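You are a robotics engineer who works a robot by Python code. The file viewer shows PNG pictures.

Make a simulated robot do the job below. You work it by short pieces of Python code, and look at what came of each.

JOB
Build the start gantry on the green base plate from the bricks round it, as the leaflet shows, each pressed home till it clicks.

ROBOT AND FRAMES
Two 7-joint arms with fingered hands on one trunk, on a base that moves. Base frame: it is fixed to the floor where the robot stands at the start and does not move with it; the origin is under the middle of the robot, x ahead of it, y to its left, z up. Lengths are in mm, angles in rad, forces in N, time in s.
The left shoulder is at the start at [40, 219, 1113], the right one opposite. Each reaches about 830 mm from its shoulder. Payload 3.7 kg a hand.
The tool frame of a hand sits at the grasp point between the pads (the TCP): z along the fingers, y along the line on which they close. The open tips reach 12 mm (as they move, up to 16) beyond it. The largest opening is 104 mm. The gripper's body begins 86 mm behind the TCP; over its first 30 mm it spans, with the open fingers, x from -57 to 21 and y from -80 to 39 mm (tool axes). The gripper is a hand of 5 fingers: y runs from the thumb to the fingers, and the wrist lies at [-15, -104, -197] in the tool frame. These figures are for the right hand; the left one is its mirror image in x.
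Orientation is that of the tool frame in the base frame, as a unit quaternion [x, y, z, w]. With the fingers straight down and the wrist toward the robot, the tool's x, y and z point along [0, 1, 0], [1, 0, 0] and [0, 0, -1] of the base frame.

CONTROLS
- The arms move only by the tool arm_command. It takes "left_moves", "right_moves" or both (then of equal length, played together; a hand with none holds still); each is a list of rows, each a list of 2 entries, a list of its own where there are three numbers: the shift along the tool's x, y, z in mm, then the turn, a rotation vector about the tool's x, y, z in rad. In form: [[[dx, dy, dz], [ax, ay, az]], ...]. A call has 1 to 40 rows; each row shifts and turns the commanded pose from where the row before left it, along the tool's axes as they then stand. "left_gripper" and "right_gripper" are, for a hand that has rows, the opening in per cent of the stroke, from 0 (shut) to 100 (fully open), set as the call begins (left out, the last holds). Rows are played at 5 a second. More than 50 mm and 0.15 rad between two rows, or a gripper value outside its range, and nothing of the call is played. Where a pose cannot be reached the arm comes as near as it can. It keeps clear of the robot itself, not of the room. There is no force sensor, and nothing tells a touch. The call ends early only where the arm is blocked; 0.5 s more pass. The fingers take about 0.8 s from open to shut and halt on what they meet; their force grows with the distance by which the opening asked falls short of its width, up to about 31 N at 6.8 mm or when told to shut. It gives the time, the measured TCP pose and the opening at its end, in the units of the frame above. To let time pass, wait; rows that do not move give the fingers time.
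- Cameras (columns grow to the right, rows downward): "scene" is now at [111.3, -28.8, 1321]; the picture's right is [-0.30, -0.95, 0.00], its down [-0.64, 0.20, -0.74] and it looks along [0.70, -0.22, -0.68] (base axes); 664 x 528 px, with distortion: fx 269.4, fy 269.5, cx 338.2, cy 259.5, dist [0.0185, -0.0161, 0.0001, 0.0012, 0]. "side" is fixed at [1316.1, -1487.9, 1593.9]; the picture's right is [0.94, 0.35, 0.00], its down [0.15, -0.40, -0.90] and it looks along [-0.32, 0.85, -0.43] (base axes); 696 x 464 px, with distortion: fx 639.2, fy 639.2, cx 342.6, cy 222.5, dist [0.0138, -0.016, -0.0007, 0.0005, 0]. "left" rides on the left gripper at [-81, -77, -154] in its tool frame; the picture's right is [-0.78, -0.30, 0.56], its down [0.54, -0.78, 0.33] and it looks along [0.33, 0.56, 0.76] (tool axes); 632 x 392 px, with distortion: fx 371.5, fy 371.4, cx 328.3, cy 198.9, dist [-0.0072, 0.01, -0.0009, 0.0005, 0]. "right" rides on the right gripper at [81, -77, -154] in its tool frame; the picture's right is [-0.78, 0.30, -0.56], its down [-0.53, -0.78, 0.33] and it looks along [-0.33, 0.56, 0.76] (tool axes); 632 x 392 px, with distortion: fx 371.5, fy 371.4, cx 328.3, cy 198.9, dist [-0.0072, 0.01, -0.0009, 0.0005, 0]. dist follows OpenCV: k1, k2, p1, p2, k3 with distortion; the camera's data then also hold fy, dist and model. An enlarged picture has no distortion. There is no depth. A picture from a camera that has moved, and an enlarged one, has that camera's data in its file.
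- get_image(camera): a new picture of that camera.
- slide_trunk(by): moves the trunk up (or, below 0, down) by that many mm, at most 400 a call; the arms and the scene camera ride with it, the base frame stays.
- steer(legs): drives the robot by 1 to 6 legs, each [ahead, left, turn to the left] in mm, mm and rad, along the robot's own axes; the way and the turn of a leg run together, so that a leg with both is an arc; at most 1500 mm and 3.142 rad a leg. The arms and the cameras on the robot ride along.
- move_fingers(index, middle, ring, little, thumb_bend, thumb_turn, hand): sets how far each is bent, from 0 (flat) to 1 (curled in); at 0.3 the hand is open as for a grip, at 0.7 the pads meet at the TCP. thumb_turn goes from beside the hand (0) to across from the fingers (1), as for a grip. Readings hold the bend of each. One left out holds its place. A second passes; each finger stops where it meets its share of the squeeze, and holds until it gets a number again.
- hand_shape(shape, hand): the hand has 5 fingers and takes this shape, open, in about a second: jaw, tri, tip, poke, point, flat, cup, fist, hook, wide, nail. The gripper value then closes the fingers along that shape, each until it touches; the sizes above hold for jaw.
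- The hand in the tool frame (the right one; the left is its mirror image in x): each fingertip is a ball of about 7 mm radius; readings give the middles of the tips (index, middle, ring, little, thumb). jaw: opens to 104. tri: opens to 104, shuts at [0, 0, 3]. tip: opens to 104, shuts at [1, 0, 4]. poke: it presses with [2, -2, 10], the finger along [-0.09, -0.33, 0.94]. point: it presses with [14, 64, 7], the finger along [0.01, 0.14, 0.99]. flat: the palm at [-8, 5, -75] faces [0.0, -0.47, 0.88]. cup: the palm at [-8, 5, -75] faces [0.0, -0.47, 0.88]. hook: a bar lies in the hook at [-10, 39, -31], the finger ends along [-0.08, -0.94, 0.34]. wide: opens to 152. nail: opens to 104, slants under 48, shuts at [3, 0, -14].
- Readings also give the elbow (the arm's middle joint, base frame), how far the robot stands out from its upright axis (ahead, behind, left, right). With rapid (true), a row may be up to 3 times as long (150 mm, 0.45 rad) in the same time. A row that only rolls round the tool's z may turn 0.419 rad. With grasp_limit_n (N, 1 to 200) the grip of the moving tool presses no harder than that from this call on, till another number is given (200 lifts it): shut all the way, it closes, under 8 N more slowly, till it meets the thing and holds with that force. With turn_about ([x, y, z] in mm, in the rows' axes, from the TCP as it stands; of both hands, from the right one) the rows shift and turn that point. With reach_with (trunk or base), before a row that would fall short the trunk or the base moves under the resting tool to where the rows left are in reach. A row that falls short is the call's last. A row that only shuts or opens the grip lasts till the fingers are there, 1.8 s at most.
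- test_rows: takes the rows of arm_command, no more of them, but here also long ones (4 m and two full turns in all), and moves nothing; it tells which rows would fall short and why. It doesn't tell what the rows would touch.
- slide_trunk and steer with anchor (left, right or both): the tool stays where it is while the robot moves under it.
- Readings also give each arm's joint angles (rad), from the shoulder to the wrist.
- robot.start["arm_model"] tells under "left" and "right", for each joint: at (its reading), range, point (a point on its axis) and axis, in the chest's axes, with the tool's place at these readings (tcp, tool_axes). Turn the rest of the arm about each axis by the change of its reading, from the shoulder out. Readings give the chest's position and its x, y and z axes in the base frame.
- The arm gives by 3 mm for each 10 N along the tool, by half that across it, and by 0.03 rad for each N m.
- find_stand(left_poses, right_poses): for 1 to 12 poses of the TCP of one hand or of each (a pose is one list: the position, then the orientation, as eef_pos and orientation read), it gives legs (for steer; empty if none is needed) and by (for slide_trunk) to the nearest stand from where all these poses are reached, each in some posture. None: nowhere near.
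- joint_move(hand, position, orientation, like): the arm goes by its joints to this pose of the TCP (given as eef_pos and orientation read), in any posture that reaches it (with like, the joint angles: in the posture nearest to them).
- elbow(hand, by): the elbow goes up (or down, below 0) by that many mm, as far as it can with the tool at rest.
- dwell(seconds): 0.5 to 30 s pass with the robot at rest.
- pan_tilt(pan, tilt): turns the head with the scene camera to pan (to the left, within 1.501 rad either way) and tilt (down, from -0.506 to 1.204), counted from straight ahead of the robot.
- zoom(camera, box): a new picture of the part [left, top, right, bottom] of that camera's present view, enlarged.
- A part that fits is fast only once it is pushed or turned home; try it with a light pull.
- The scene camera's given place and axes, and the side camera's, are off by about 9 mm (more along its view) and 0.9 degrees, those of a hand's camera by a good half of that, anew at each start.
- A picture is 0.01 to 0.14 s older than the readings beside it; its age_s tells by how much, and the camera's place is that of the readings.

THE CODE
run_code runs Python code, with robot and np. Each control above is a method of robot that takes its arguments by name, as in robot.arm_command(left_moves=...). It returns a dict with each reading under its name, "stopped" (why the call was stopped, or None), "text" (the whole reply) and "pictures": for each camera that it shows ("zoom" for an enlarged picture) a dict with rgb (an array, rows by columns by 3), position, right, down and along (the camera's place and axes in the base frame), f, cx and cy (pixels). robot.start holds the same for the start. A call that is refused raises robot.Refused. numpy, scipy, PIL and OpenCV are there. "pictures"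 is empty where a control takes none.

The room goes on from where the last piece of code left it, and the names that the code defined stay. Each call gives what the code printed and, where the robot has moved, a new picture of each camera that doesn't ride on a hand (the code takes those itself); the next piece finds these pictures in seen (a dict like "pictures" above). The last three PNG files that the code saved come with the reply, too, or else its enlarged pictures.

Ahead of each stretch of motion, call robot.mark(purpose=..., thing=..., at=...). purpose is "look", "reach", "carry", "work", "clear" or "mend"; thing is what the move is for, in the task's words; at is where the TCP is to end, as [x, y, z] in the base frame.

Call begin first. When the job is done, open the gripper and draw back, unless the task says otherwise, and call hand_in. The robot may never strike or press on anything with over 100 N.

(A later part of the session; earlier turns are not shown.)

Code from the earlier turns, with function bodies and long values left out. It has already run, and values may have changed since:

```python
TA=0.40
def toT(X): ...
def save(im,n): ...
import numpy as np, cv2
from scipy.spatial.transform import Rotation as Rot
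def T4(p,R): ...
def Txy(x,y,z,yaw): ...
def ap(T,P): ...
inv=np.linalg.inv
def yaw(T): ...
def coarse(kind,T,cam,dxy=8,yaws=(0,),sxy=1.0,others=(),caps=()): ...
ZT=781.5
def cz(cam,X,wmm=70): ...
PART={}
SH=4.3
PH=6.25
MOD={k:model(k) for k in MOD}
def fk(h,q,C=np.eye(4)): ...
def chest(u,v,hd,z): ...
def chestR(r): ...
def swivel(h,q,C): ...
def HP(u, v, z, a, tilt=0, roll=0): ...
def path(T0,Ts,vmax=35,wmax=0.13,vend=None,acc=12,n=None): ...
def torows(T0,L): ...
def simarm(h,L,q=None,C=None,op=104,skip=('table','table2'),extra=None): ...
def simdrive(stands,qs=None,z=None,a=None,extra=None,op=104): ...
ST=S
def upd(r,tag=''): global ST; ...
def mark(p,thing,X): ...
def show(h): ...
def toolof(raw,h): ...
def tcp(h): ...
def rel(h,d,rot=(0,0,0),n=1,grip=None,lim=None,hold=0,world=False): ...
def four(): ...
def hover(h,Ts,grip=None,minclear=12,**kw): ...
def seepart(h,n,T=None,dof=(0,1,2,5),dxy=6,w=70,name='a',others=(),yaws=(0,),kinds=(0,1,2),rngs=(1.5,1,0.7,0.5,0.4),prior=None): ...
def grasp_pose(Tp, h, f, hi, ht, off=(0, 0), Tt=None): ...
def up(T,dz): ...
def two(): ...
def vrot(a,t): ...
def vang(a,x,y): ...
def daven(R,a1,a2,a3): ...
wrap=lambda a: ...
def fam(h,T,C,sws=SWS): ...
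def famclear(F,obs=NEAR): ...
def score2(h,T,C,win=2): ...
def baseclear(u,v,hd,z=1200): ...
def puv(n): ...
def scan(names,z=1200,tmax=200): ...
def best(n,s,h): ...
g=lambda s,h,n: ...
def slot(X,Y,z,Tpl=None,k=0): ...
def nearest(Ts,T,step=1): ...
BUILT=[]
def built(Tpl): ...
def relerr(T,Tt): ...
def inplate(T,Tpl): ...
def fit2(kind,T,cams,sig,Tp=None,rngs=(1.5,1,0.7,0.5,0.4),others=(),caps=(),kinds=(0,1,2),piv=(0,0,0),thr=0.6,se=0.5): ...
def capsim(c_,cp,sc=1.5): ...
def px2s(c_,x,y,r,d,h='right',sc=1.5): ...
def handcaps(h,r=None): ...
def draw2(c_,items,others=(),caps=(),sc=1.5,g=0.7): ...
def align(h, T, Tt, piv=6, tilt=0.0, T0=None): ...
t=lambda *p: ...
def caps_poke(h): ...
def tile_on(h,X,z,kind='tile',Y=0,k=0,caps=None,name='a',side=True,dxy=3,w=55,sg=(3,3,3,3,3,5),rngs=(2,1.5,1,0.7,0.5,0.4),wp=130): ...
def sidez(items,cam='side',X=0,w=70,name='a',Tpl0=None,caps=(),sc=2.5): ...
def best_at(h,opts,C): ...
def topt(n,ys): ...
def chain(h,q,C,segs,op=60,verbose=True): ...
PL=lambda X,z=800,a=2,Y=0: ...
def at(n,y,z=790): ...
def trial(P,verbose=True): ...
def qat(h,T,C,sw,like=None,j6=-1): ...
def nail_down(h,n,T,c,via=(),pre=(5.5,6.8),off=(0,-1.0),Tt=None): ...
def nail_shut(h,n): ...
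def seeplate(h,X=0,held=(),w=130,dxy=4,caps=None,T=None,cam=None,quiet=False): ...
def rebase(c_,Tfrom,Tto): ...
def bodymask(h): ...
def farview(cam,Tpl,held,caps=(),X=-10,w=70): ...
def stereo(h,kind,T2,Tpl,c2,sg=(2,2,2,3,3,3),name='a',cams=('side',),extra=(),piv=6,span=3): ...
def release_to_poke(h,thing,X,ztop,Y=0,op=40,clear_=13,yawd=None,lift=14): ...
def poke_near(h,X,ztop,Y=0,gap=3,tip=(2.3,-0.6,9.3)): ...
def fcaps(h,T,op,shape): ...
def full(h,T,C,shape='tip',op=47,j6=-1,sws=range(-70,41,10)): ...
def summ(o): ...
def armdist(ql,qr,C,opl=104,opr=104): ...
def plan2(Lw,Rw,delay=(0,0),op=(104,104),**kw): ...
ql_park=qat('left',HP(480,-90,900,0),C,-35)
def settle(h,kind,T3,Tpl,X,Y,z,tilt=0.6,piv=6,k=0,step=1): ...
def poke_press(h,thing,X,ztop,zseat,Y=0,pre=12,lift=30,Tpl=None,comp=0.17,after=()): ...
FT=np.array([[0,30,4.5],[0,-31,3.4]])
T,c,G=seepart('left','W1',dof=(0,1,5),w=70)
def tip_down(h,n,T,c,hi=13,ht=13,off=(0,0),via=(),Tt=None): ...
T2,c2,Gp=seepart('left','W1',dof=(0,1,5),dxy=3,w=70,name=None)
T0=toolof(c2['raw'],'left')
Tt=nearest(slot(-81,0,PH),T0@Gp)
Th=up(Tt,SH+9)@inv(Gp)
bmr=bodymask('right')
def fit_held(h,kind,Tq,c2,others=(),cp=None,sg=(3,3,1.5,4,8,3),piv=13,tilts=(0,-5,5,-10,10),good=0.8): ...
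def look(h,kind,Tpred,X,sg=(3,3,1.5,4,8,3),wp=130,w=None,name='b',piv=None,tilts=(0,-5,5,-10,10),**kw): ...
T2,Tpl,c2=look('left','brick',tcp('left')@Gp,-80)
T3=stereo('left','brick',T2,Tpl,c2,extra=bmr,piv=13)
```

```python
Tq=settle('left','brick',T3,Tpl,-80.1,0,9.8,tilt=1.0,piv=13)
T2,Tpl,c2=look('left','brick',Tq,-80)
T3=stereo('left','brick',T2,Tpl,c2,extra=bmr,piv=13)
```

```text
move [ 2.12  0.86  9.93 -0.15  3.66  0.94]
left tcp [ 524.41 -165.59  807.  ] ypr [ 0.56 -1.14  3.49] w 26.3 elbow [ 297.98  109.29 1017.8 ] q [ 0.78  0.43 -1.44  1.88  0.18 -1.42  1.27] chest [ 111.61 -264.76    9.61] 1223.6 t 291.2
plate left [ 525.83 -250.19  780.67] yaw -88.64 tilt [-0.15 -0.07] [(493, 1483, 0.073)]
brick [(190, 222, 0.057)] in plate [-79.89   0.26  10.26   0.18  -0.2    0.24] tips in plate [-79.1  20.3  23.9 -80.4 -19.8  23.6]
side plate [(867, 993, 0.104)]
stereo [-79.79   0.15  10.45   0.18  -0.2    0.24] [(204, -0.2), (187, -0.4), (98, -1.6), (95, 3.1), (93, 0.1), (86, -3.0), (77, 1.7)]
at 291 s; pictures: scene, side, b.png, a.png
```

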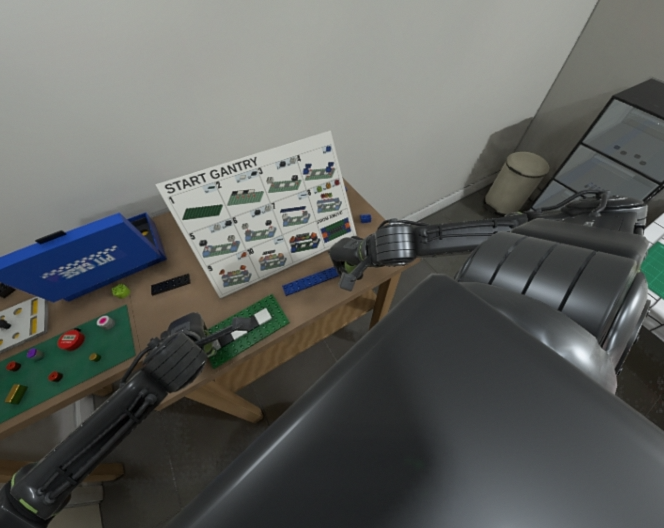

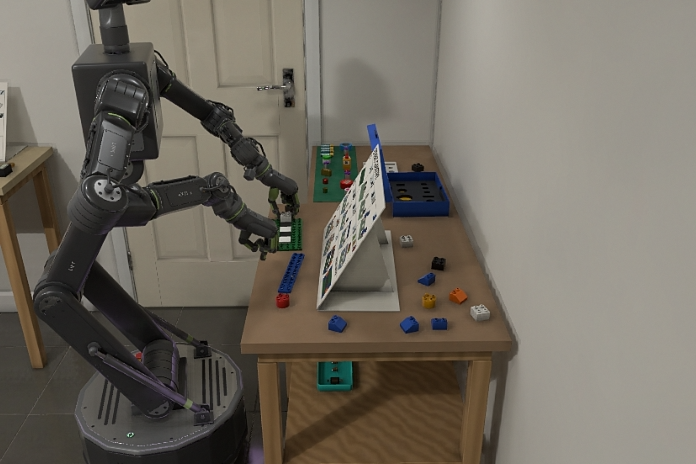

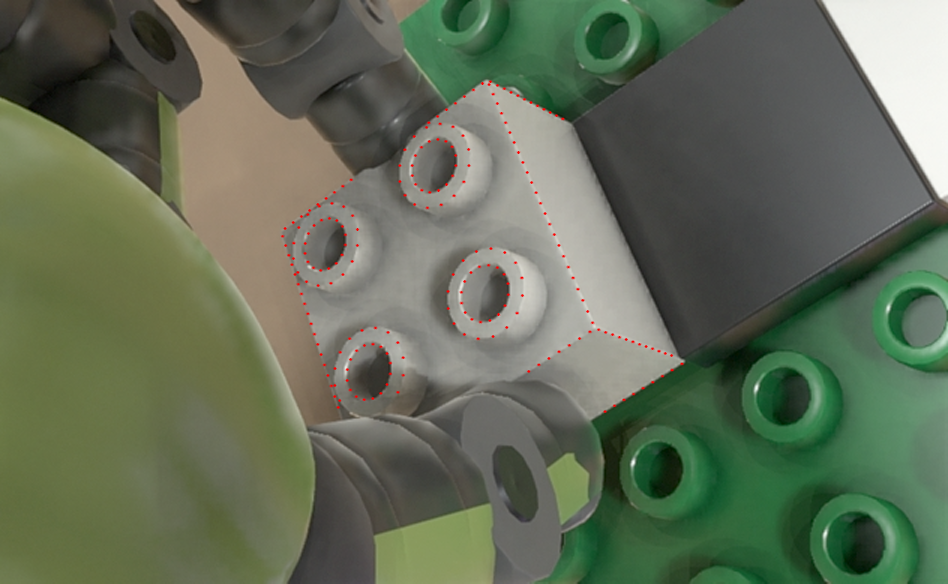

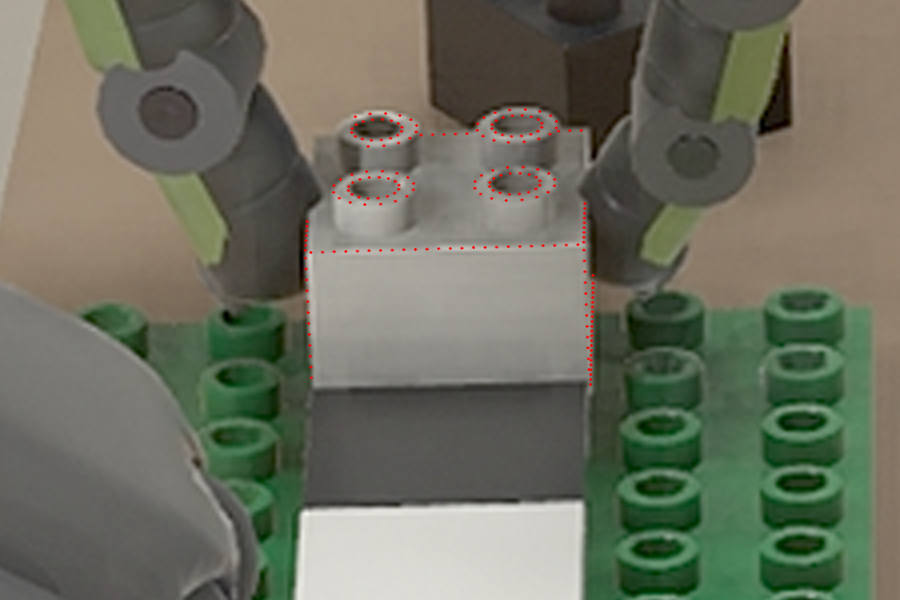

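```python
def grip_press(h,thing,T3,zseat,Tpl,pre=12,comp=0.1,lim=200):
    T0=tcp(h);dz=(inv(Tpl)@T3)[2,3]-zseat;Tb=up(T0,-(dz+pre));Tb[:3,3]-=T0[:3,1]*comp*pre
    mark('work',thing,up(T0,-dz)[:3,3]);L=path(T0,[Tb],vmax=4,acc=2)
    upd(robot.arm_command(**{h+'_moves':torows(T0,L),h+'_gripper':0,'grasp_limit_n':lim}),'go');show(h);return Tb
Gt=inv(tcp('left'))@T3
Tb=grip_press('left','white brick',T3,6.4,Tpl)
T2,Tpl,c2=look('left','brick',nearest(slot(-80,0,7),T3),-80,sg=(1,1,3,4,4,2),tilts=(0,))
T3=stereo('left','brick',T2,Tpl,c2,extra=bmr,piv=13)
```

```text
left tcp [ 523.61 -166.98  802.3 ] ypr [ 0.3  -1.6   2.98] w 23.9 elbow [ 298.2  108.  1014.7] q [ 0.77  0.43 -1.44  1.86  0.16 -1.39  1.27] chest [ 109.66 -266.54    9.6 ] 1224.9 t 292.5
plate left [ 528.39 -250.11  780.33] yaw -86.90 tilt [-0.11 -0.04] [(278, 1460, 0.179)]
brick [(207, 221, 0.059)] in plate [-80.5   -0.54   6.97   0.17  -0.01   1.96] tips in plate [-80.6  19.2  20.  -80.4 -20.8  19.1]
side plate [(727, 804, 0.11)]
stereo [-80.97  -0.01   6.07   0.17  -0.01   1.96] [(157, 1.1), (156, 1.3), (97, -2.2), (92, 0.6), (91, -3.0), (86, -0.3), (70, 2.6)]
at 293 s; pictures: scene, side, b.png, a.png
```

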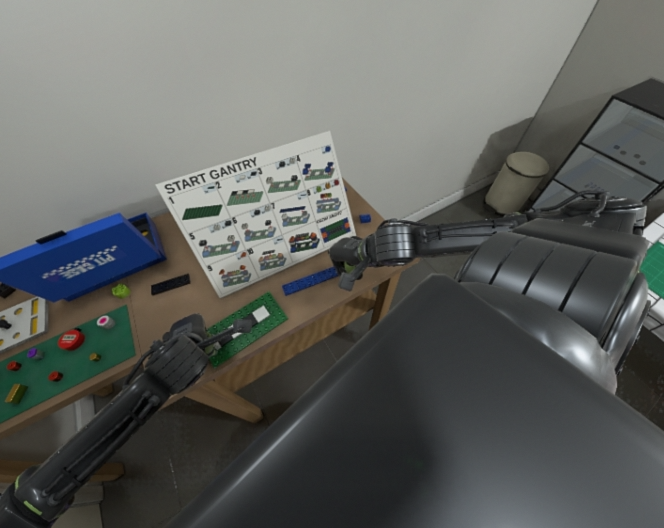

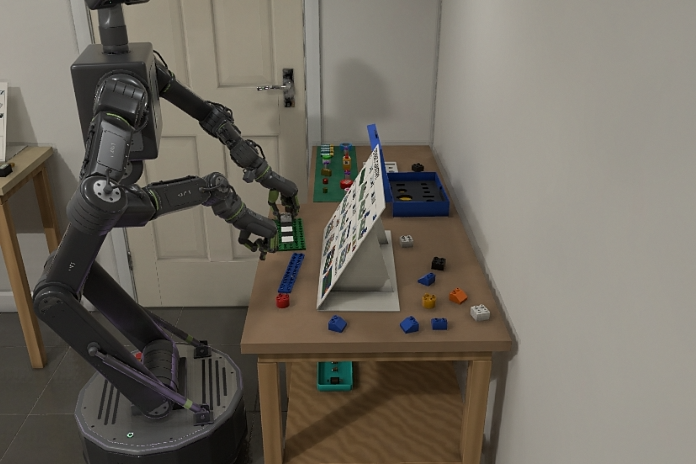

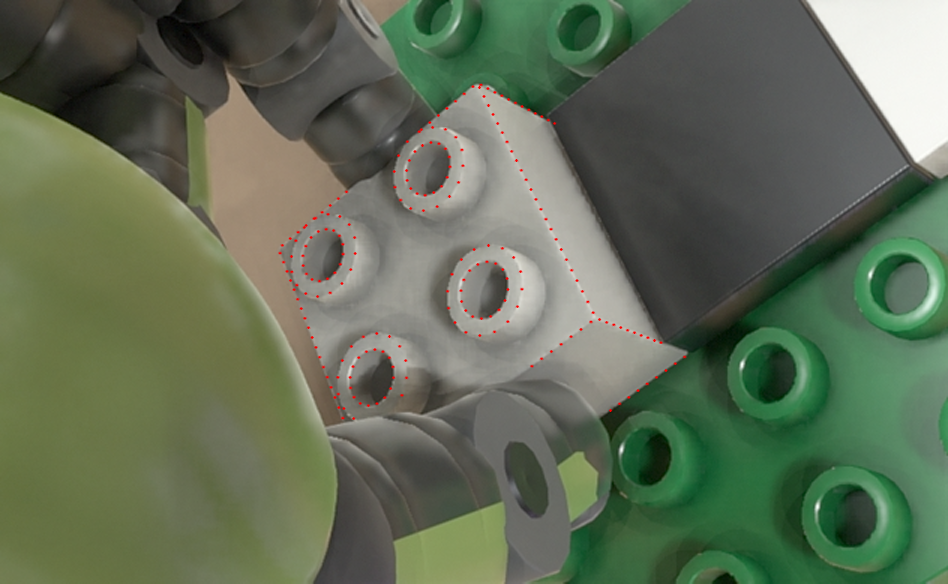

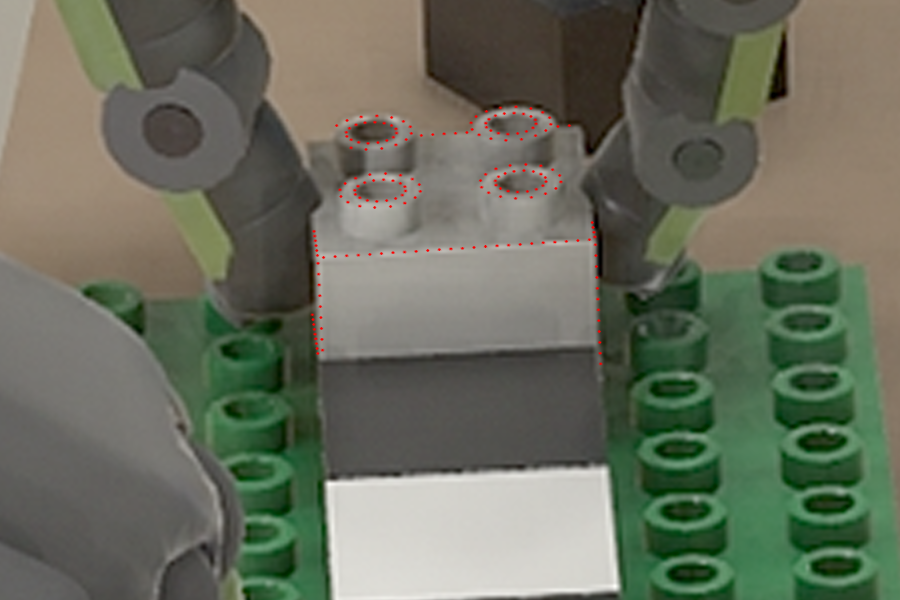

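```python
def seeplate(h,X=0,held=(),w=130,dxy=4,caps=None,T=None,cam=None,quiet=False):
    T0=PART['G'][1] if T is None else T;T0=Txy(T0[0,3],T0[1,3],ZT,yaw(T0));cp=handcaps(h) if caps is None else caps
    c1=cz(h,ap(T0,[X,0,8]),w) if cam is None else cam;best=None;Pv=Txy(X,0,0,0)
    for dz,da in((0,0),(1.5,0),(-1.5,0),(0,1.5),(0,-1.5),(0,3),(0,-3),(0,4.5),(0,-4.5)):
        Tp=up(T0,dz)@Pv@Txy(0,0,0,np.radians(da))@inv(Pv);Tp,s=coarse('green',Tp,c1,max(dxy,4),(0,),sxy=0.7,others=list(held)+built(Tp),caps=cp)
        Tp,st,sd=fit2('green',Tp,[c1],(5,5,3,0.4,0.4,2),rngs=(1.5,1.2,1,0.7,0.5,0.5),others=list(held)+built(Tp),caps=cp,piv=(X,0,8))
        sc=-st[0][2]
        if best is None or sc>best[0]: best=(sc,Tp,st)
        if sc>(-0.085 if h=='left' else -0.105): break
    sc,Tpl,st=best
    if not quiet: print('plate',h,toT(Tpl[:3,3]),'yaw %.2f'%np.degrees(yaw(Tpl)-TA),'tilt',np.degrees(Tpl[2,:2]),st)
    return Tpl,c1
PART['G'][1]=T2@inv(nearest(slot(-80,0,6.4,np.eye(4)),inv(Tpl)@T2))
T2,Tpl,c2=look('left','brick',T2,-80,sg=(1,1,3,4,4,2),tilts=(0,),name=None)
T3=stereo('left','brick',T2,Tpl,c2,extra=bmr,piv=13,name=None)
c_,Tp=sidez([('brick',Txy(-80,0,6.6,0))],X=-10,caps=bodymask('left')+bmr,sc=1.5)
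```

```text
plate left [ 529.53 -249.57  780.83] yaw -85.66 tilt [-0.18 -0.15] [(477, 1459, 0.084)]
brick [(203, 218, 0.056)] in plate [-80.05  -0.05   6.42   0.25   0.01   0.94] tips in plate [-79.8  19.7  19.4 -80.4 -20.3  18.5]
side plate [(715, 804, 0.102)]
stereo [-80.07  -0.04   6.39   0.25   0.01   0.94] [(163, 0.0), (150, 0.2), (106, -3.1), (91, -0.4), (85, -1.4), (84, 1.5), (70, 3.0)]
side plate [(725, 804, 0.112)] [ 529.51 -248.69  780.46]
   brick [(142, 196, 0.17)] [-80.     0.     6.51] 0.12628311726478578
at 293 s; pictures: a.png
```

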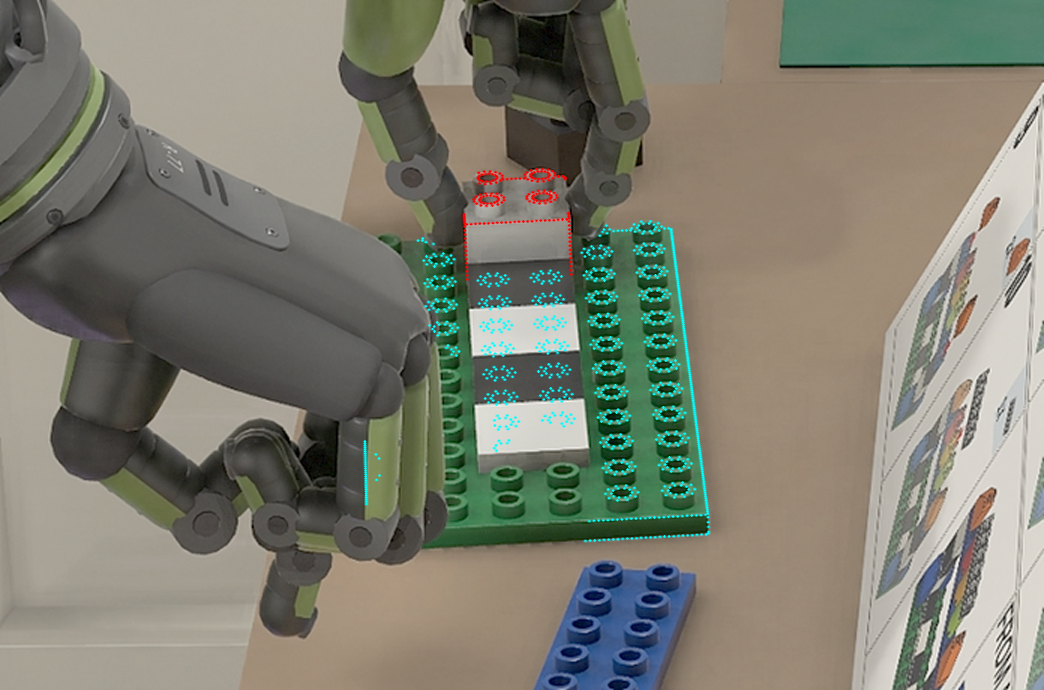

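```python
T0=tcp('left');d=T0[:3,1]*1.2+[0,0,12+3.5]
rel('left',d,n=3,world=True,grip=0,lim=12);show('left')
c_=cz('side',ap(PART['G'][1],[-10,0,10]),70);cp=bodymask('left')+bmr;Tp=PART['G'][1];best=None
for t in(0,0.5,1,1.5):
    Pv=Txy(96,0,0,0);T=Tp@Pv@T4(np.zeros(3),Rot.from_euler('y',t,degrees=True).as_matrix())@inv(Pv);oth=lambda T:built(T)+[('brick',T@Txy(-80,0,6.4,0))]
    T,s=coarse('green',T,c_,4,(0,),others=oth(T),caps=cp);T,st,sd=fit2('green',T,[c_],(3,3,2,0.5,1,1.5),rngs=(2,1.5,1,0.8),others=oth(T),caps=cp);print(t,st,np.degrees(T[2,:2]))
    if best is None or st[0][2]<best[0]: best=(st[0][2],T)
T=best[1];Tb_,st,sd=fit2('brick',T@Txy(-80,0,6.4,0),[c_],(0.01,0.01,3,0.01,0.01,0.01),rngs=(2,1.5,1,0.8),others=built(T),caps=cp);print(st,inplate(Tb_,T))
save(draw2(c_,[('brick',Tb_),('green',T)],others=built(T),caps=cp,sc=1.5,g=0.6),'a')
c1=cz('left',ap(Tp,[-80,0,8]),130);cpl=handcaps('left');Th,s=coarse('green',T,c1,4,(0,),sxy=0.7,others=oth(T),caps=cpl);Th,st,sd=fit2('green',Th,[c1],(3,3,3,1,1.5,2),rngs=(1.5,1.2,1,0.7,0.5,0.5),others=oth(Th),caps=cpl,piv=(-80,0,8));print('hand cam',st,np.degrees(Th[2,:2]),np.degrees(yaw(Th)-TA))
c2=cz('left',ap(Th,[-80,0,16]),65);T2,st=fit_held('left','brick',Th@Txy(-80,0,6.4,0),c2,built(Th),cpl,(1,1,3,4,4,2),13,(0,));print(st,inplate(T2,Th))
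```

```text
left tcp [ 523.29 -164.14  807.  ] ypr [ 0.56 -1.04  3.43] w 25.7 elbow [ 301.94  109.67 1020.5 ] q [ 0.79  0.44 -1.45  1.89  0.18 -1.41  1.28] chest [ 111.59 -263.78    9.62] 1223.7 t 293.6
0 [(497, 857, 0.203)] [ 0.24 -0.02]
0.5 [(496, 856, 0.209)] [-1.02  0.04]
1 [(745, 834, 0.112)] [-1.23 -0.07]
1.5 [(745, 834, 0.112)] [-1.22 -0.08]
[(139, 185, 0.191)] [-80.     0.     6.48  -0.    -0.     0.  ]
hand cam [(535, 1460, 0.056)] [-1.5  -0.07] -86.06816723203431
[(197, 220, 0.06)] [-80.04  -0.     6.24   0.22  -0.29   0.41]
at 294 s; pictures: scene, side, a.png
```

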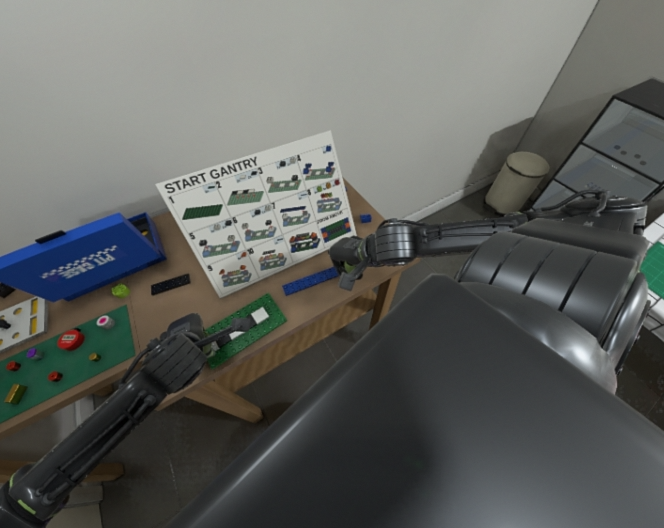

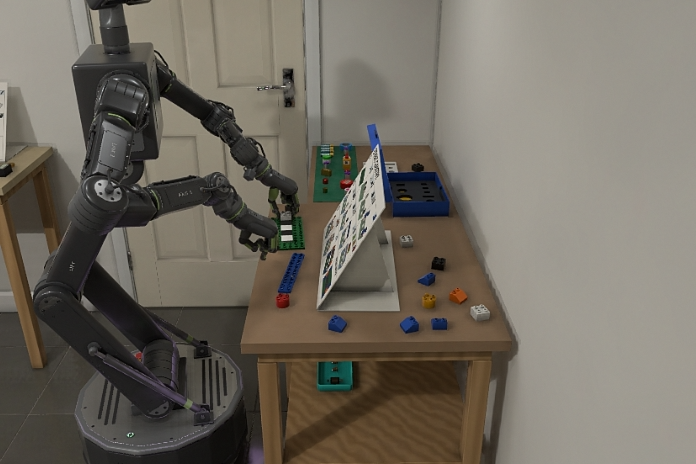

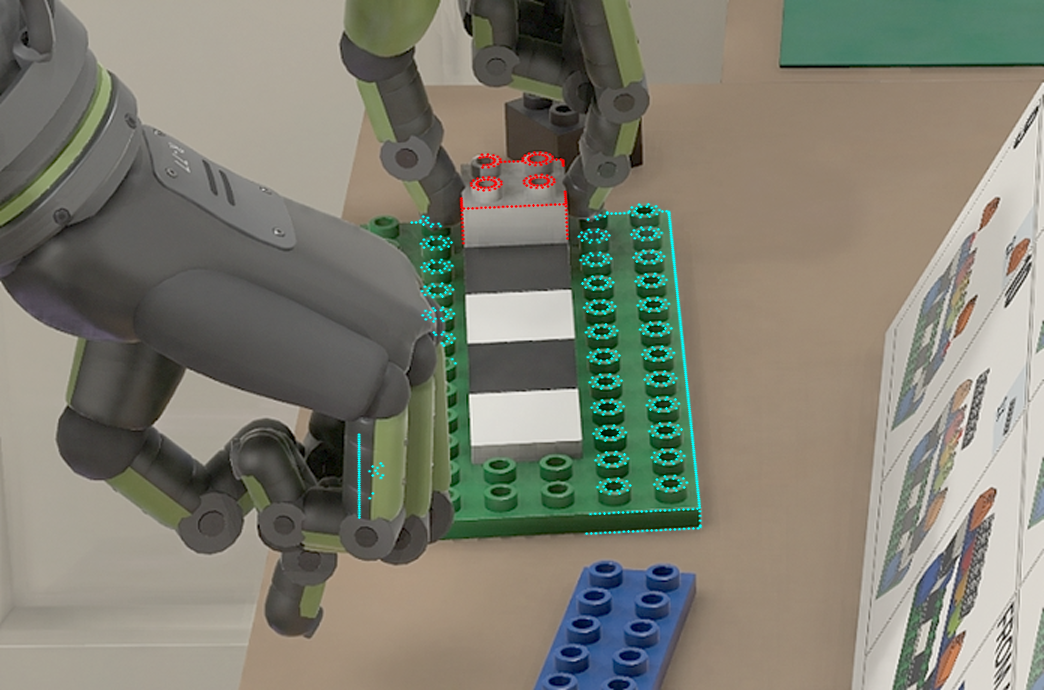

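```python
BUILT.append(('W1',Txy(-80,0,6.4,0)))
rel('left',[0,0,-4.3],n=2,world=True)
TgK=grasp_pose(PART['K1'][1],'left',FT,13.5,13.5,Tt=HP(0,0,0,35));T0=tcp('left')
mark('clear','white brick',up(T0,40)[:3,3])
upd(robot.arm_command(left_moves=[[[0,0,0],[0,0,0]]],left_gripper=47,grasp_limit_n=20),'go')
mark('reach','black brick',TgK[:3,3])
hover('left',[up(T0,30),HP(532,-120,852,20),up(TgK,52),up(TgK,36)],vmax=25,acc=8)
T,c,G=seepart('left','K1',dof=(0,1,5),w=70)
Tz,st,sd=fit2('brick',T,[c],(3,3,5,0.01,0.01,3),caps=handcaps('left'));print(toT(Tz[:3,3]),st,sd)
PART['G'][1]=Txy(Th[0,3],Th[1,3],ZT,yaw(Th))
c_,Tp=sidez([],X=-10,caps=bodymask('left')+bmr,name=None);print(np.degrees(yaw(Tp)-TA),np.degrees(Tp[2,:2]))
```

```text
sim 9 {'q': array([ 0.75,  0.47, -1.26,  1.88,  0.19, -1.72,  1.61]), 'err': np.float64(0.0), 'margin': np.float64(0.27), 'sw': -30, 'worst': [(66, 'clutter', 'fing', 8), (73, 'legFL', 'fing', 8), (86, 'leaf', 'fing', 0)]}
left tcp [536.72 -83.83 831.7 ] ypr [35.03 -0.99  0.28] w 48.3 elbow [ 292.36  120.89 1017.  ] q [ 0.74  0.48 -1.27  1.88  0.18 -1.72  1.62] chest [ 111.84 -264.21    9.61] 1226.3 t 298.1
K1 left [538.98 -85.28 780.09] yaw 34.92 tilt [0. 0.] [(283, 291, 0.052)] tips in part [ 31.14   2.24  47.2  -33.16   2.37  46.69]
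[539.02 -85.1  779.77] [(282, 291, 0.038)] [0.2  0.18 0.45 0.01 0.01 0.22]
side plate [(760, 852, 0.099)] [ 528.5  -245.55  780.01]
-86.26586906013786 [-0.05 -0.06]
at 298 s; pictures: scene, side, a.png
```

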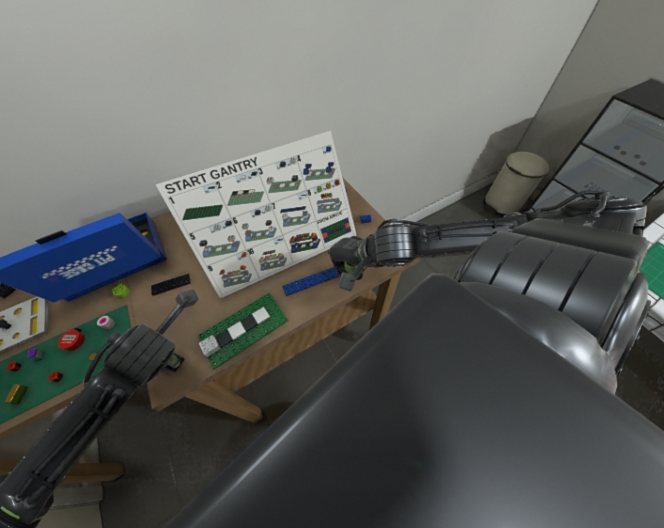

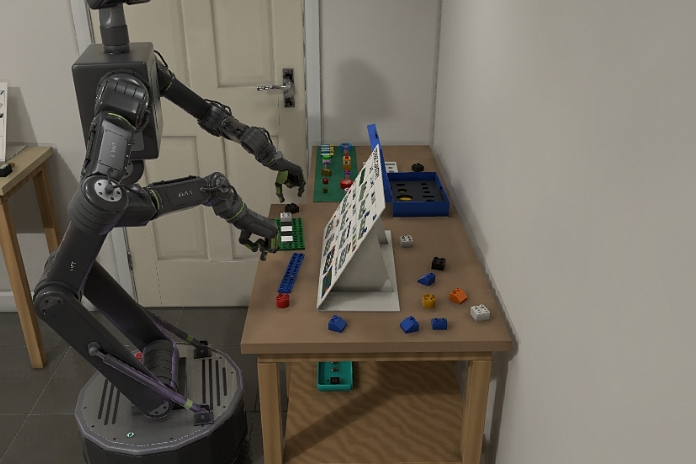

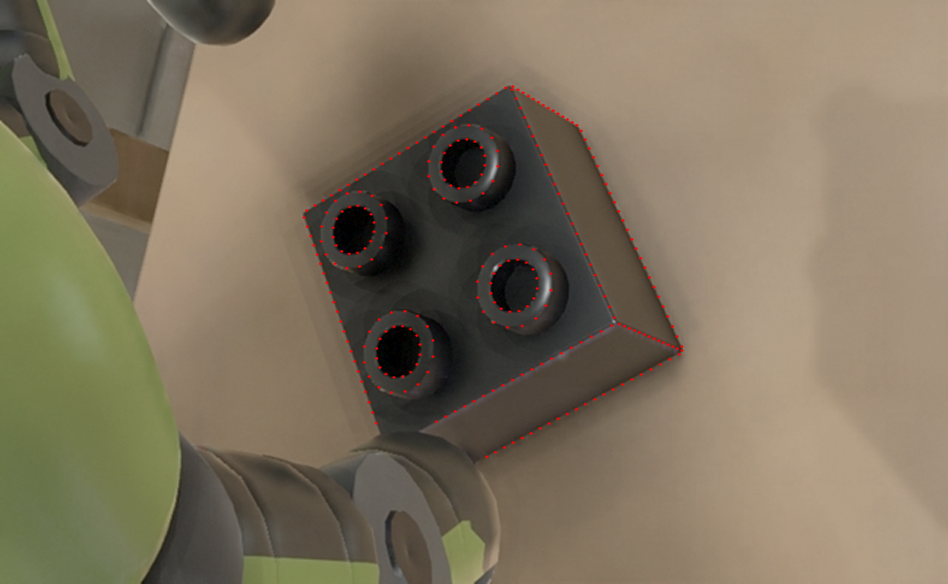

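```python
PART['G'][1]=Txy(Tp[0,3],Tp[1,3],ZT,yaw(Tp));PU,PV,_=puv('G')
T2,c2,G2=tip_down('left','K1',T,c,hi=13.5,ht=13.5,off=(-0.3,0))
def tip_shut(h,n,T2,G2,lim=15,hz=13.3,xo=0):
    f=ap(inv(G2),np.array(ST[h+'_fingertips'])[[0,4]]);m=f.mean(0);ax=(f[0]-f[1])/np.linalg.norm(f[0]-f[1]);e=np.array([xo,0,hz])-m
    if abs(ax[0])>0.7: e[1]=-m[1]
    if np.abs(e).max()<1.2: rel(h,[0,0,0],grip=0,lim=lim,hold=0)
    else: rel(h,T2[:3,:3]@e*0.8,world=True,grip=0,lim=lim,hold=3)
    PART[n][1]=T2;print('corr',e,'w',ST[h+'_gripper_width'])
    return seepart(h,n,dof=(0,1,5),dxy=3,w=70)
T2,c2,Gp=tip_shut('left','K1',T2,G2);assert 24<ST['left_gripper_width']<33
T0=toolof(c2['raw'],'left');Tt=nearest(slot(81,0,PH),Txy(0,0,0,np.radians(-31))@T0@Gp);Th=up(Tt,SH+9)@inv(Gp)
Rpre2=HP(490,-580,850,18)
mv,Qs=plan2([up(T0,45),HP(530,-150,858,20),HP(530,-280,850,6),up(Th,22),Th],[Rpre2],vmax=30,acc=7,op=(40,20))
Q2=(150,-470,13);CQ=chest(Q2[0],Q2[1],np.radians(Q2[2]),1225);q=Qs['right'][-1];print(toT(fk('right',q,CQ)[0][:3,3]))
chain('right',q,CQ,[('S1',[HP(620,-770,855,50),at('S1',90,845),at('S1',90,796)])],op=48)
```

```text
5 {'q': array([ 0.71,  0.46, -1.3 ,  1.78,  0.14, -1.62,  1.64]), 'err': np.float64(0.0), 'margin': np.float64(0.31), 'sw': -30, 'worst': [(37, 'legFL', 'fing', 4), (65, 'clutter', 'fing', 0), (78, 'leg2a', 'fing', 4)]}
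left tcp [539.31 -84.38 800.3 ] ypr [35.14 -1.09 -0.05] w 48.3 elbow [ 283.64  114.92 1006.4 ] q [ 0.7   0.46 -1.29  1.8   0.13 -1.64  1.64] chest [ 111.71 -264.26    9.61] 1226.3 t 299.5
K1 left [537.88 -85.39 780.09] yaw 34.99 tilt [0. 0.] [(292, 303, 0.043)] tips in part [ 31.93  -1.25  16.91 -32.37  -1.11  16.07]
corr [ 0.22  1.18 -3.19] w 26.5
K1 left [537.96 -84.55 780.09] yaw 33.90 tilt [0. 0.] [(159, 252, 0.146)] tips in part [ 19.32  -0.23  14.79 -21.82  -0.52  15.97]
left 14 {'q': array([ 0.81, -0.05, -1.48,  1.51,  0.14, -1.52,  1.42]), 'err': np.float64(0.1), 'margin': np.float64(0.28), 'sw': -37, 'worst': [(45, 'legFL', 'fing', 0), (61, 'leaf', 'fing', 13), (64, 'clutter', 'fing', 0)]}
right 14 {'q': array([-1.13,  1.36,  0.48,  2.19,  0.59, -0.56,  0.77]), 'err': np.float64(0.1), 'margin': np.float64(0.02), 'sw': 17, 'worst': [(74, 'leaf', 'fing', 5), (132, 'legFR', 'fing', 5), (154, 'supR', 'fing', 5)]}
arms apart 74
[ 546.79 -763.25  849.52]
S1       10 [-1.13  2.06  0.54  1.58  2.84 -0.31 -1.65] err 249.1 mg 0.02 sw 36 [(10, 'leaf', 'fing', 7), (79, 'supR', 'fing', 7)]
at 301 s; pictures: scene, side, a.png
```

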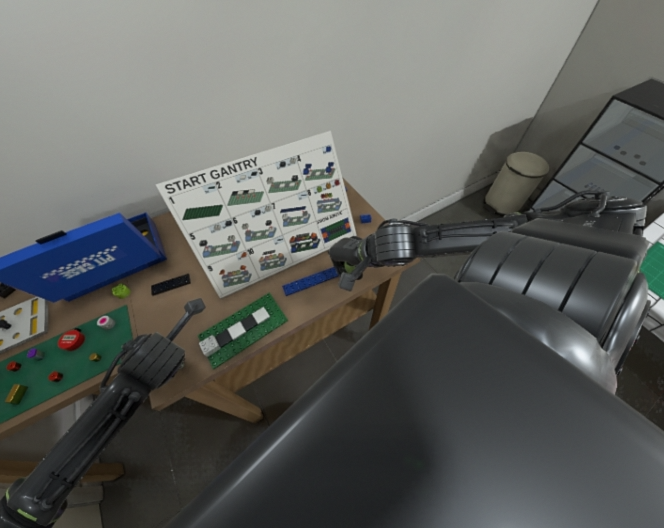

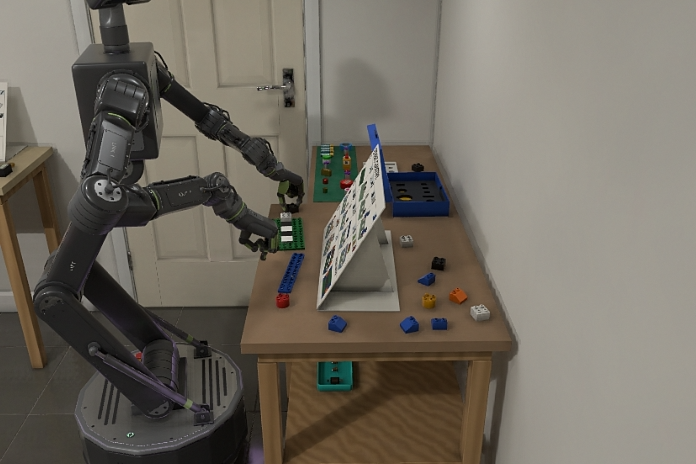

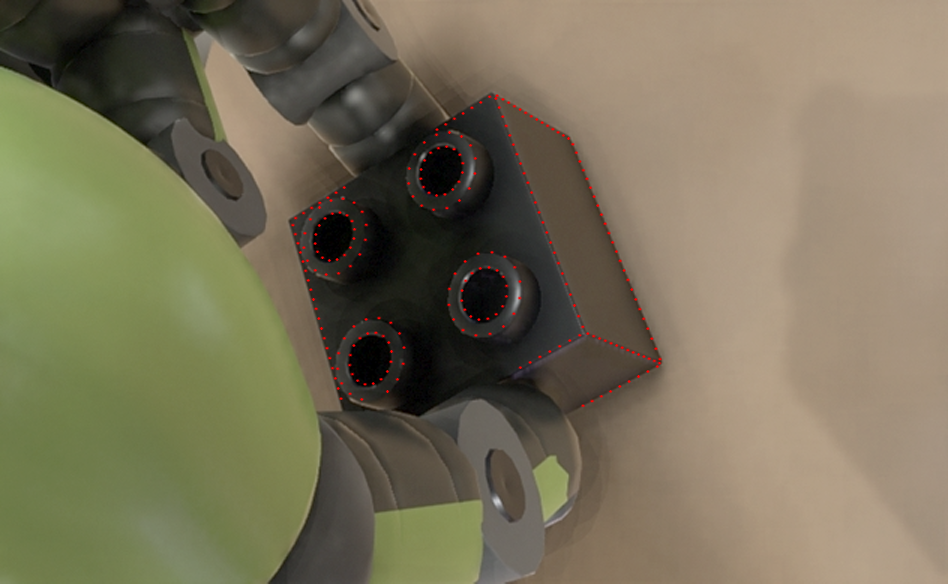

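```python
C=chestR(ST);qr=np.array(ST['right_joint angles']);print(swivel('right',qr,C))
Q2=(112,-440,10);CQ=chest(Q2[0],Q2[1],np.radians(Q2[2]),1225)
for sw in(None,-20,-30):
  for R2 in(HP(520,-580,850,5),HP(520,-590,850,25)):
    q0=qr if sw is None else qat('right',fk('right',qr,C)[0],C,sw);print(sw,'elbow z',fk('right',q0,C)[1][3][2])
    q=chain('right',q0,C,[('r',[R2])],op=20);print(toT(fk('right',q,CQ)[0][:3,3]),simdrive([Q2],qs={'right':q,'left':ql_park},op=48)[1][:1])
    chain('right',q,CQ,[('S1',[HP(610,-770,855,50),at('S1',90,845),at('S1',90,796)])],op=48)
```

```text
-2.0948705636251903
None elbow z 1112.8719167511529
r        5 [-0.63  1.36  0.05  2.17  0.47 -0.77  1.05] err 0.0 mg 0.19 sw 10 [(51, 'leaf', 'fing', 4), (127, 'supR', 'fing', 4)]
[ 522.9  -753.41  849.56] [(49, 'leaf', 'r_fing', 0.25)]
S1       12 [-1.13  2.52  0.03  1.28  0.89  0.67  0.78] err 223.0 mg 0.02 sw 74 [(10, 'leaf', 'fing', 9), (79, 'supR', 'fing', 9)]
None elbow z 1112.8719167511529
r        5 [-1.08  1.45  0.46  2.05  0.88 -0.44  0.47] err 0.1 mg 0.07 sw 20 [(48, 'leaf', 'fing', 4), (124, 'legFR', 'fing', 4)]
[ 522.97 -763.41  849.57] [(45, 'leaf', 'r_fing', 0.29)]
S1       10 [-1.13  2.15  0.61  1.38  2.84 -0.46 -1.67] err 312.0 mg 0.02 sw 35 [(10, 'leaf', 'fing', 7), (80, 'supR', 'fing', 7)]
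-20 elbow z 1049.4314918559712
r        5 [-0.53  1.01  0.17  2.17  0.58 -0.97  0.62] err 0.0 mg 0.19 sw -14 [(51, 'leaf', 'fing', 4), (127, 'supR', 'fing', 4)]
[ 522.9  -753.41  849.56] [(49, 'leaf', 'r_fing', 0.25)]
S1       12 [ 0.5   0.83 -0.5   1.18  1.51 -1.12 -1.13] err 0.0 mg 0.37 sw -27 [(10, 'leaf', 'fing', 9), (79, 'supR', 'fing', 9)]
-20 elbow z 1049.4314918559712
r        5 [-0.75  1.27  0.27  2.05  0.98 -0.61  0.23] err 0.1 mg 0.2 sw 6 [(48, 'leaf', 'fing', 4), (124, 'legFR', 'fing', 4)]
[ 522.97 -763.41  849.58] [(45, 'leaf', 'r_fing', 0.29)]
S1       10 [-1.13  2.15  0.61  1.38  2.84 -0.46 -1.67] err 312.0 mg 0.02 sw 35 [(10, 'leaf', 'fing', 7), (80, 'supR', 'fing', 7)]
-30 elbow z 1016.6883918455098
r        5 [-0.48  0.85  0.23  2.17  0.6  -1.06  0.44] err 0.0 mg 0.19 sw -25 [(51, 'leaf', 'fing', 4), (127, 'supR', 'fing', 4)]
[ 522.9  -753.41  849.56] [(49, 'leaf', 'r_fing', 0.25)]
S1       12 [ 0.48  0.8  -0.43  1.18  1.46 -1.15 -1.13] err 0.1 mg 0.37 sw -31 [(10, 'leaf', 'fing', 9), (79, 'supR', 'fing', 9)]
-30 elbow z 1016.6883918455098
r        5 [-0.61  1.08  0.28  2.05  1.01 -0.79  0.04] err 0.1 mg 0.2 sw -8 [(48, 'leaf', 'fing', 4), (124, 'legFR', 'fing', 4)]
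[ 522.97 -763.41  849.57] [(45, 'leaf', 'r_fing', 0.29)]
S1       10 [ 0.49  0.81 -0.46  1.18  1.49 -1.13 -1.13] err 0.0 mg 0.5 sw -29 [(10, 'leaf', 'fing', 7), (80, 'supR', 'fing', 7)]
at 301 s; pictures: none, as the robot has not moved
```

```python
mark('carry','black brick',(Tt@inv(Gp))[:3,3])
upd(robot.elbow(hand='right',by=-70),'elbow');show('right')
T0=tcp('left')
mv,Qs=plan2([up(T0,45),HP(530,-150,858,20),HP(530,-280,850,6),up(Th,22),Th],[HP(520,-582,850,5)],vmax=30,acc=7,op=(40,20))
upd(robot.arm_command(**mv),'go');show('left');show('right')
bmr=bodymask('right')
T2,Tpl,c2=look('left','brick',tcp('left')@Gp,80)
T3=stereo('left','brick',T2,Tpl,c2,extra=bmr,piv=13)
```

```text
right tcp [ 484.36 -507.37  849.8 ] ypr [12.06  0.    0.26] w 0.1 elbow [ 158.98 -733.84 1041.3 ] q [-0.47  0.92  0.01  2.34  0.44 -1.08  0.62] chest [ 111.42 -263.92    9.61] 1226.3 t 301.8
left 14 {'q': array([ 0.81, -0.05, -1.48,  1.51,  0.14, -1.52,  1.42]), 'err': np.float64(0.1), 'margin': np.float64(0.28), 'sw': -37, 'worst': [(45, 'legFL', 'fing', 0), (61, 'leaf', 'fing', 13), (64, 'clutter', 'fing', 0)]}
right 14 {'q': array([-0.53,  0.99,  0.18,  2.16,  0.59, -0.97,  0.59]), 'err': np.float64(0.0), 'margin': np.float64(0.19), 'sw': -14, 'worst': [(51, 'leaf', 'fing', 5), (127, 'supR', 'fing', 5), (130, 'legFR', 'fing', 5)]}
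arms apart 39
left tcp [ 535.5  -326.83  816.1 ] ypr [ 4.72 -0.98 -0.07] w 24.3 elbow [ 353.96  -32.83 1018.5 ] q [ 0.85 -0.04 -1.54  1.53  0.19 -1.52  1.47] chest [ 114.03 -266.22    9.61] 1226.7 t 304.9
right tcp [ 523.46 -582.31  847.8 ] ypr [ 4.92  0.04 -0.16] w 0.1 elbow [ 164.39 -750.57 1067.2 ] q [-0.52  0.99  0.18  2.17  0.58 -0.98  0.59] chest [ 114.03 -266.22    9.61] 1226.7 t 304.9
plate left [ 528.53 -246.33  781.3 ] yaw -86.43 tilt [-0.14  0.03] [(413, 956, 0.069)]
brick [(242, 252, 0.03)] in plate [81.24 -0.8  18.51  0.45 -0.05  1.34] tips in plate [ 80.3  19.   31.9  80.8 -21.5  31.8]
side plate [(297, 335, 0.086)]
stereo [81.43 -1.   18.91  0.45 -0.05  1.34] [(18, -0.5), (17, -0.6), (15, -0.7), (12, 1.4), (11, 1.1), (11, -2.5), (7, 2.5)]
at 305 s; pictures: scene, side, b.png, a.png
```

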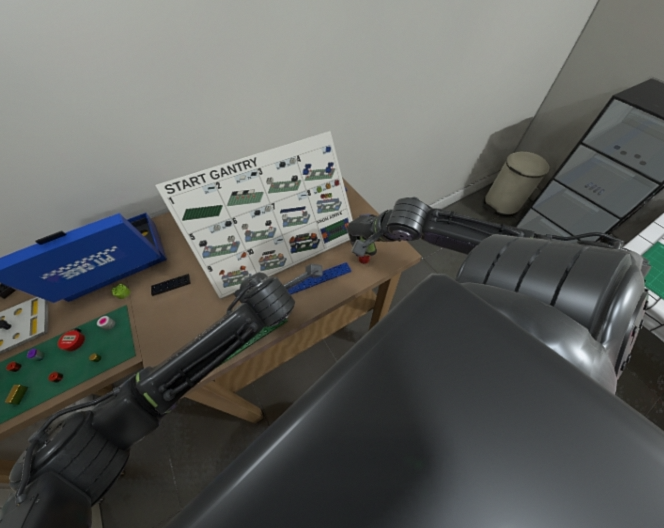

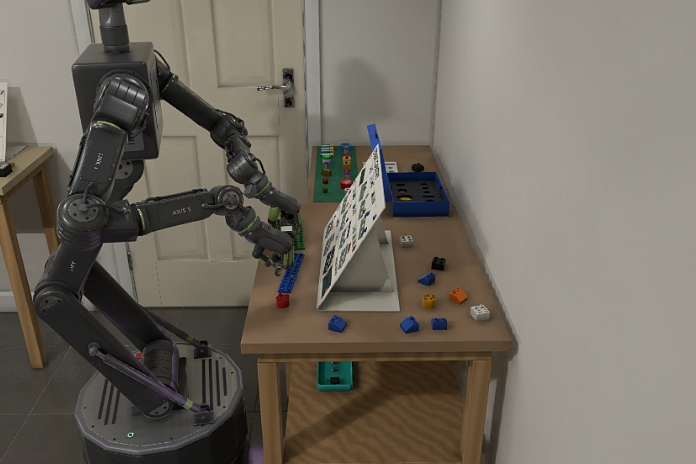

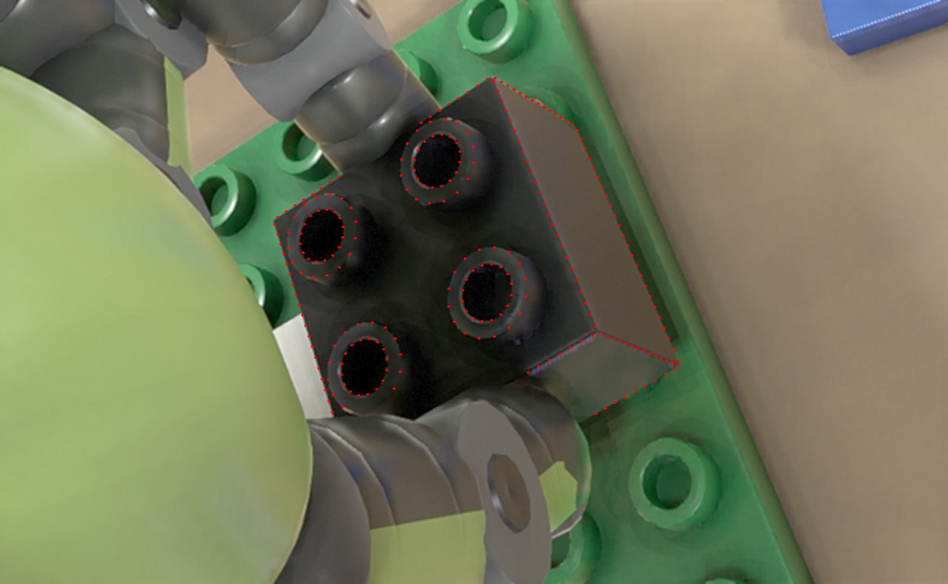

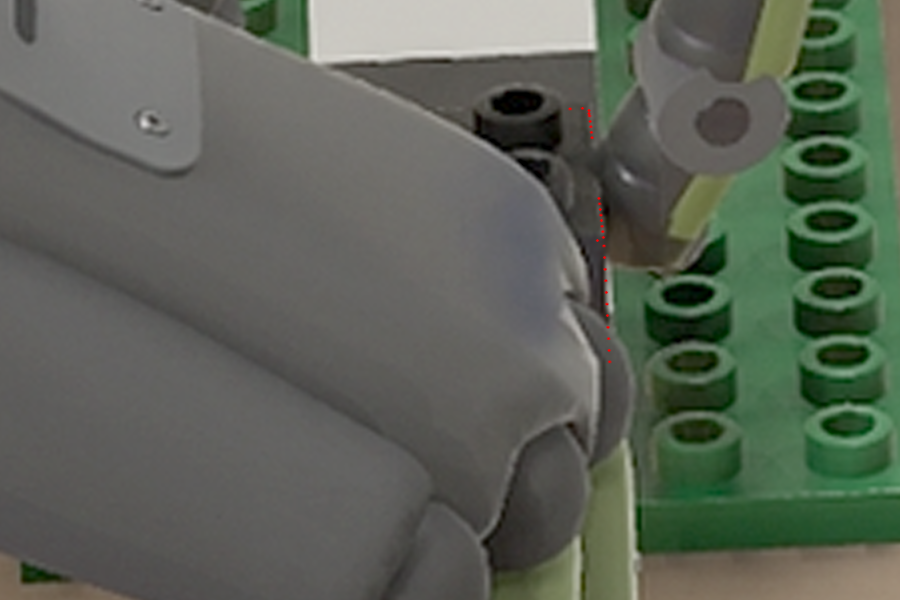

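```python
Tq=settle('left','brick',T3,Tpl,80.1,0,9.8,tilt=1.0,piv=13)
T2,Tpl,c2=look('left','brick',Tq,80)
```

```text
move [1.28 1.02 9.15 0.46 0.04 1.33]
left tcp [ 537.71 -323.64  808.4 ] ypr [ 3.33 -0.98 -0.06] w 24.3 elbow [ 354.74  -32.51 1016.4 ] q [ 0.85 -0.03 -1.55  1.51  0.19 -1.48  1.46] chest [ 113.82 -266.46    9.61] 1226.7 t 306.0
plate left [ 529.75 -245.51  780.36] yaw -86.13 tilt [-0.06  0.05] [(434, 948, 0.071)]
brick [(242, 251, 0.037)] in plate [79.99  0.09  9.85  0.39  0.17  0.03] tips in plate [ 79.5  20.   22.9  79.9 -20.8  23.1]
at 306 s; pictures: scene, side, b.png
```

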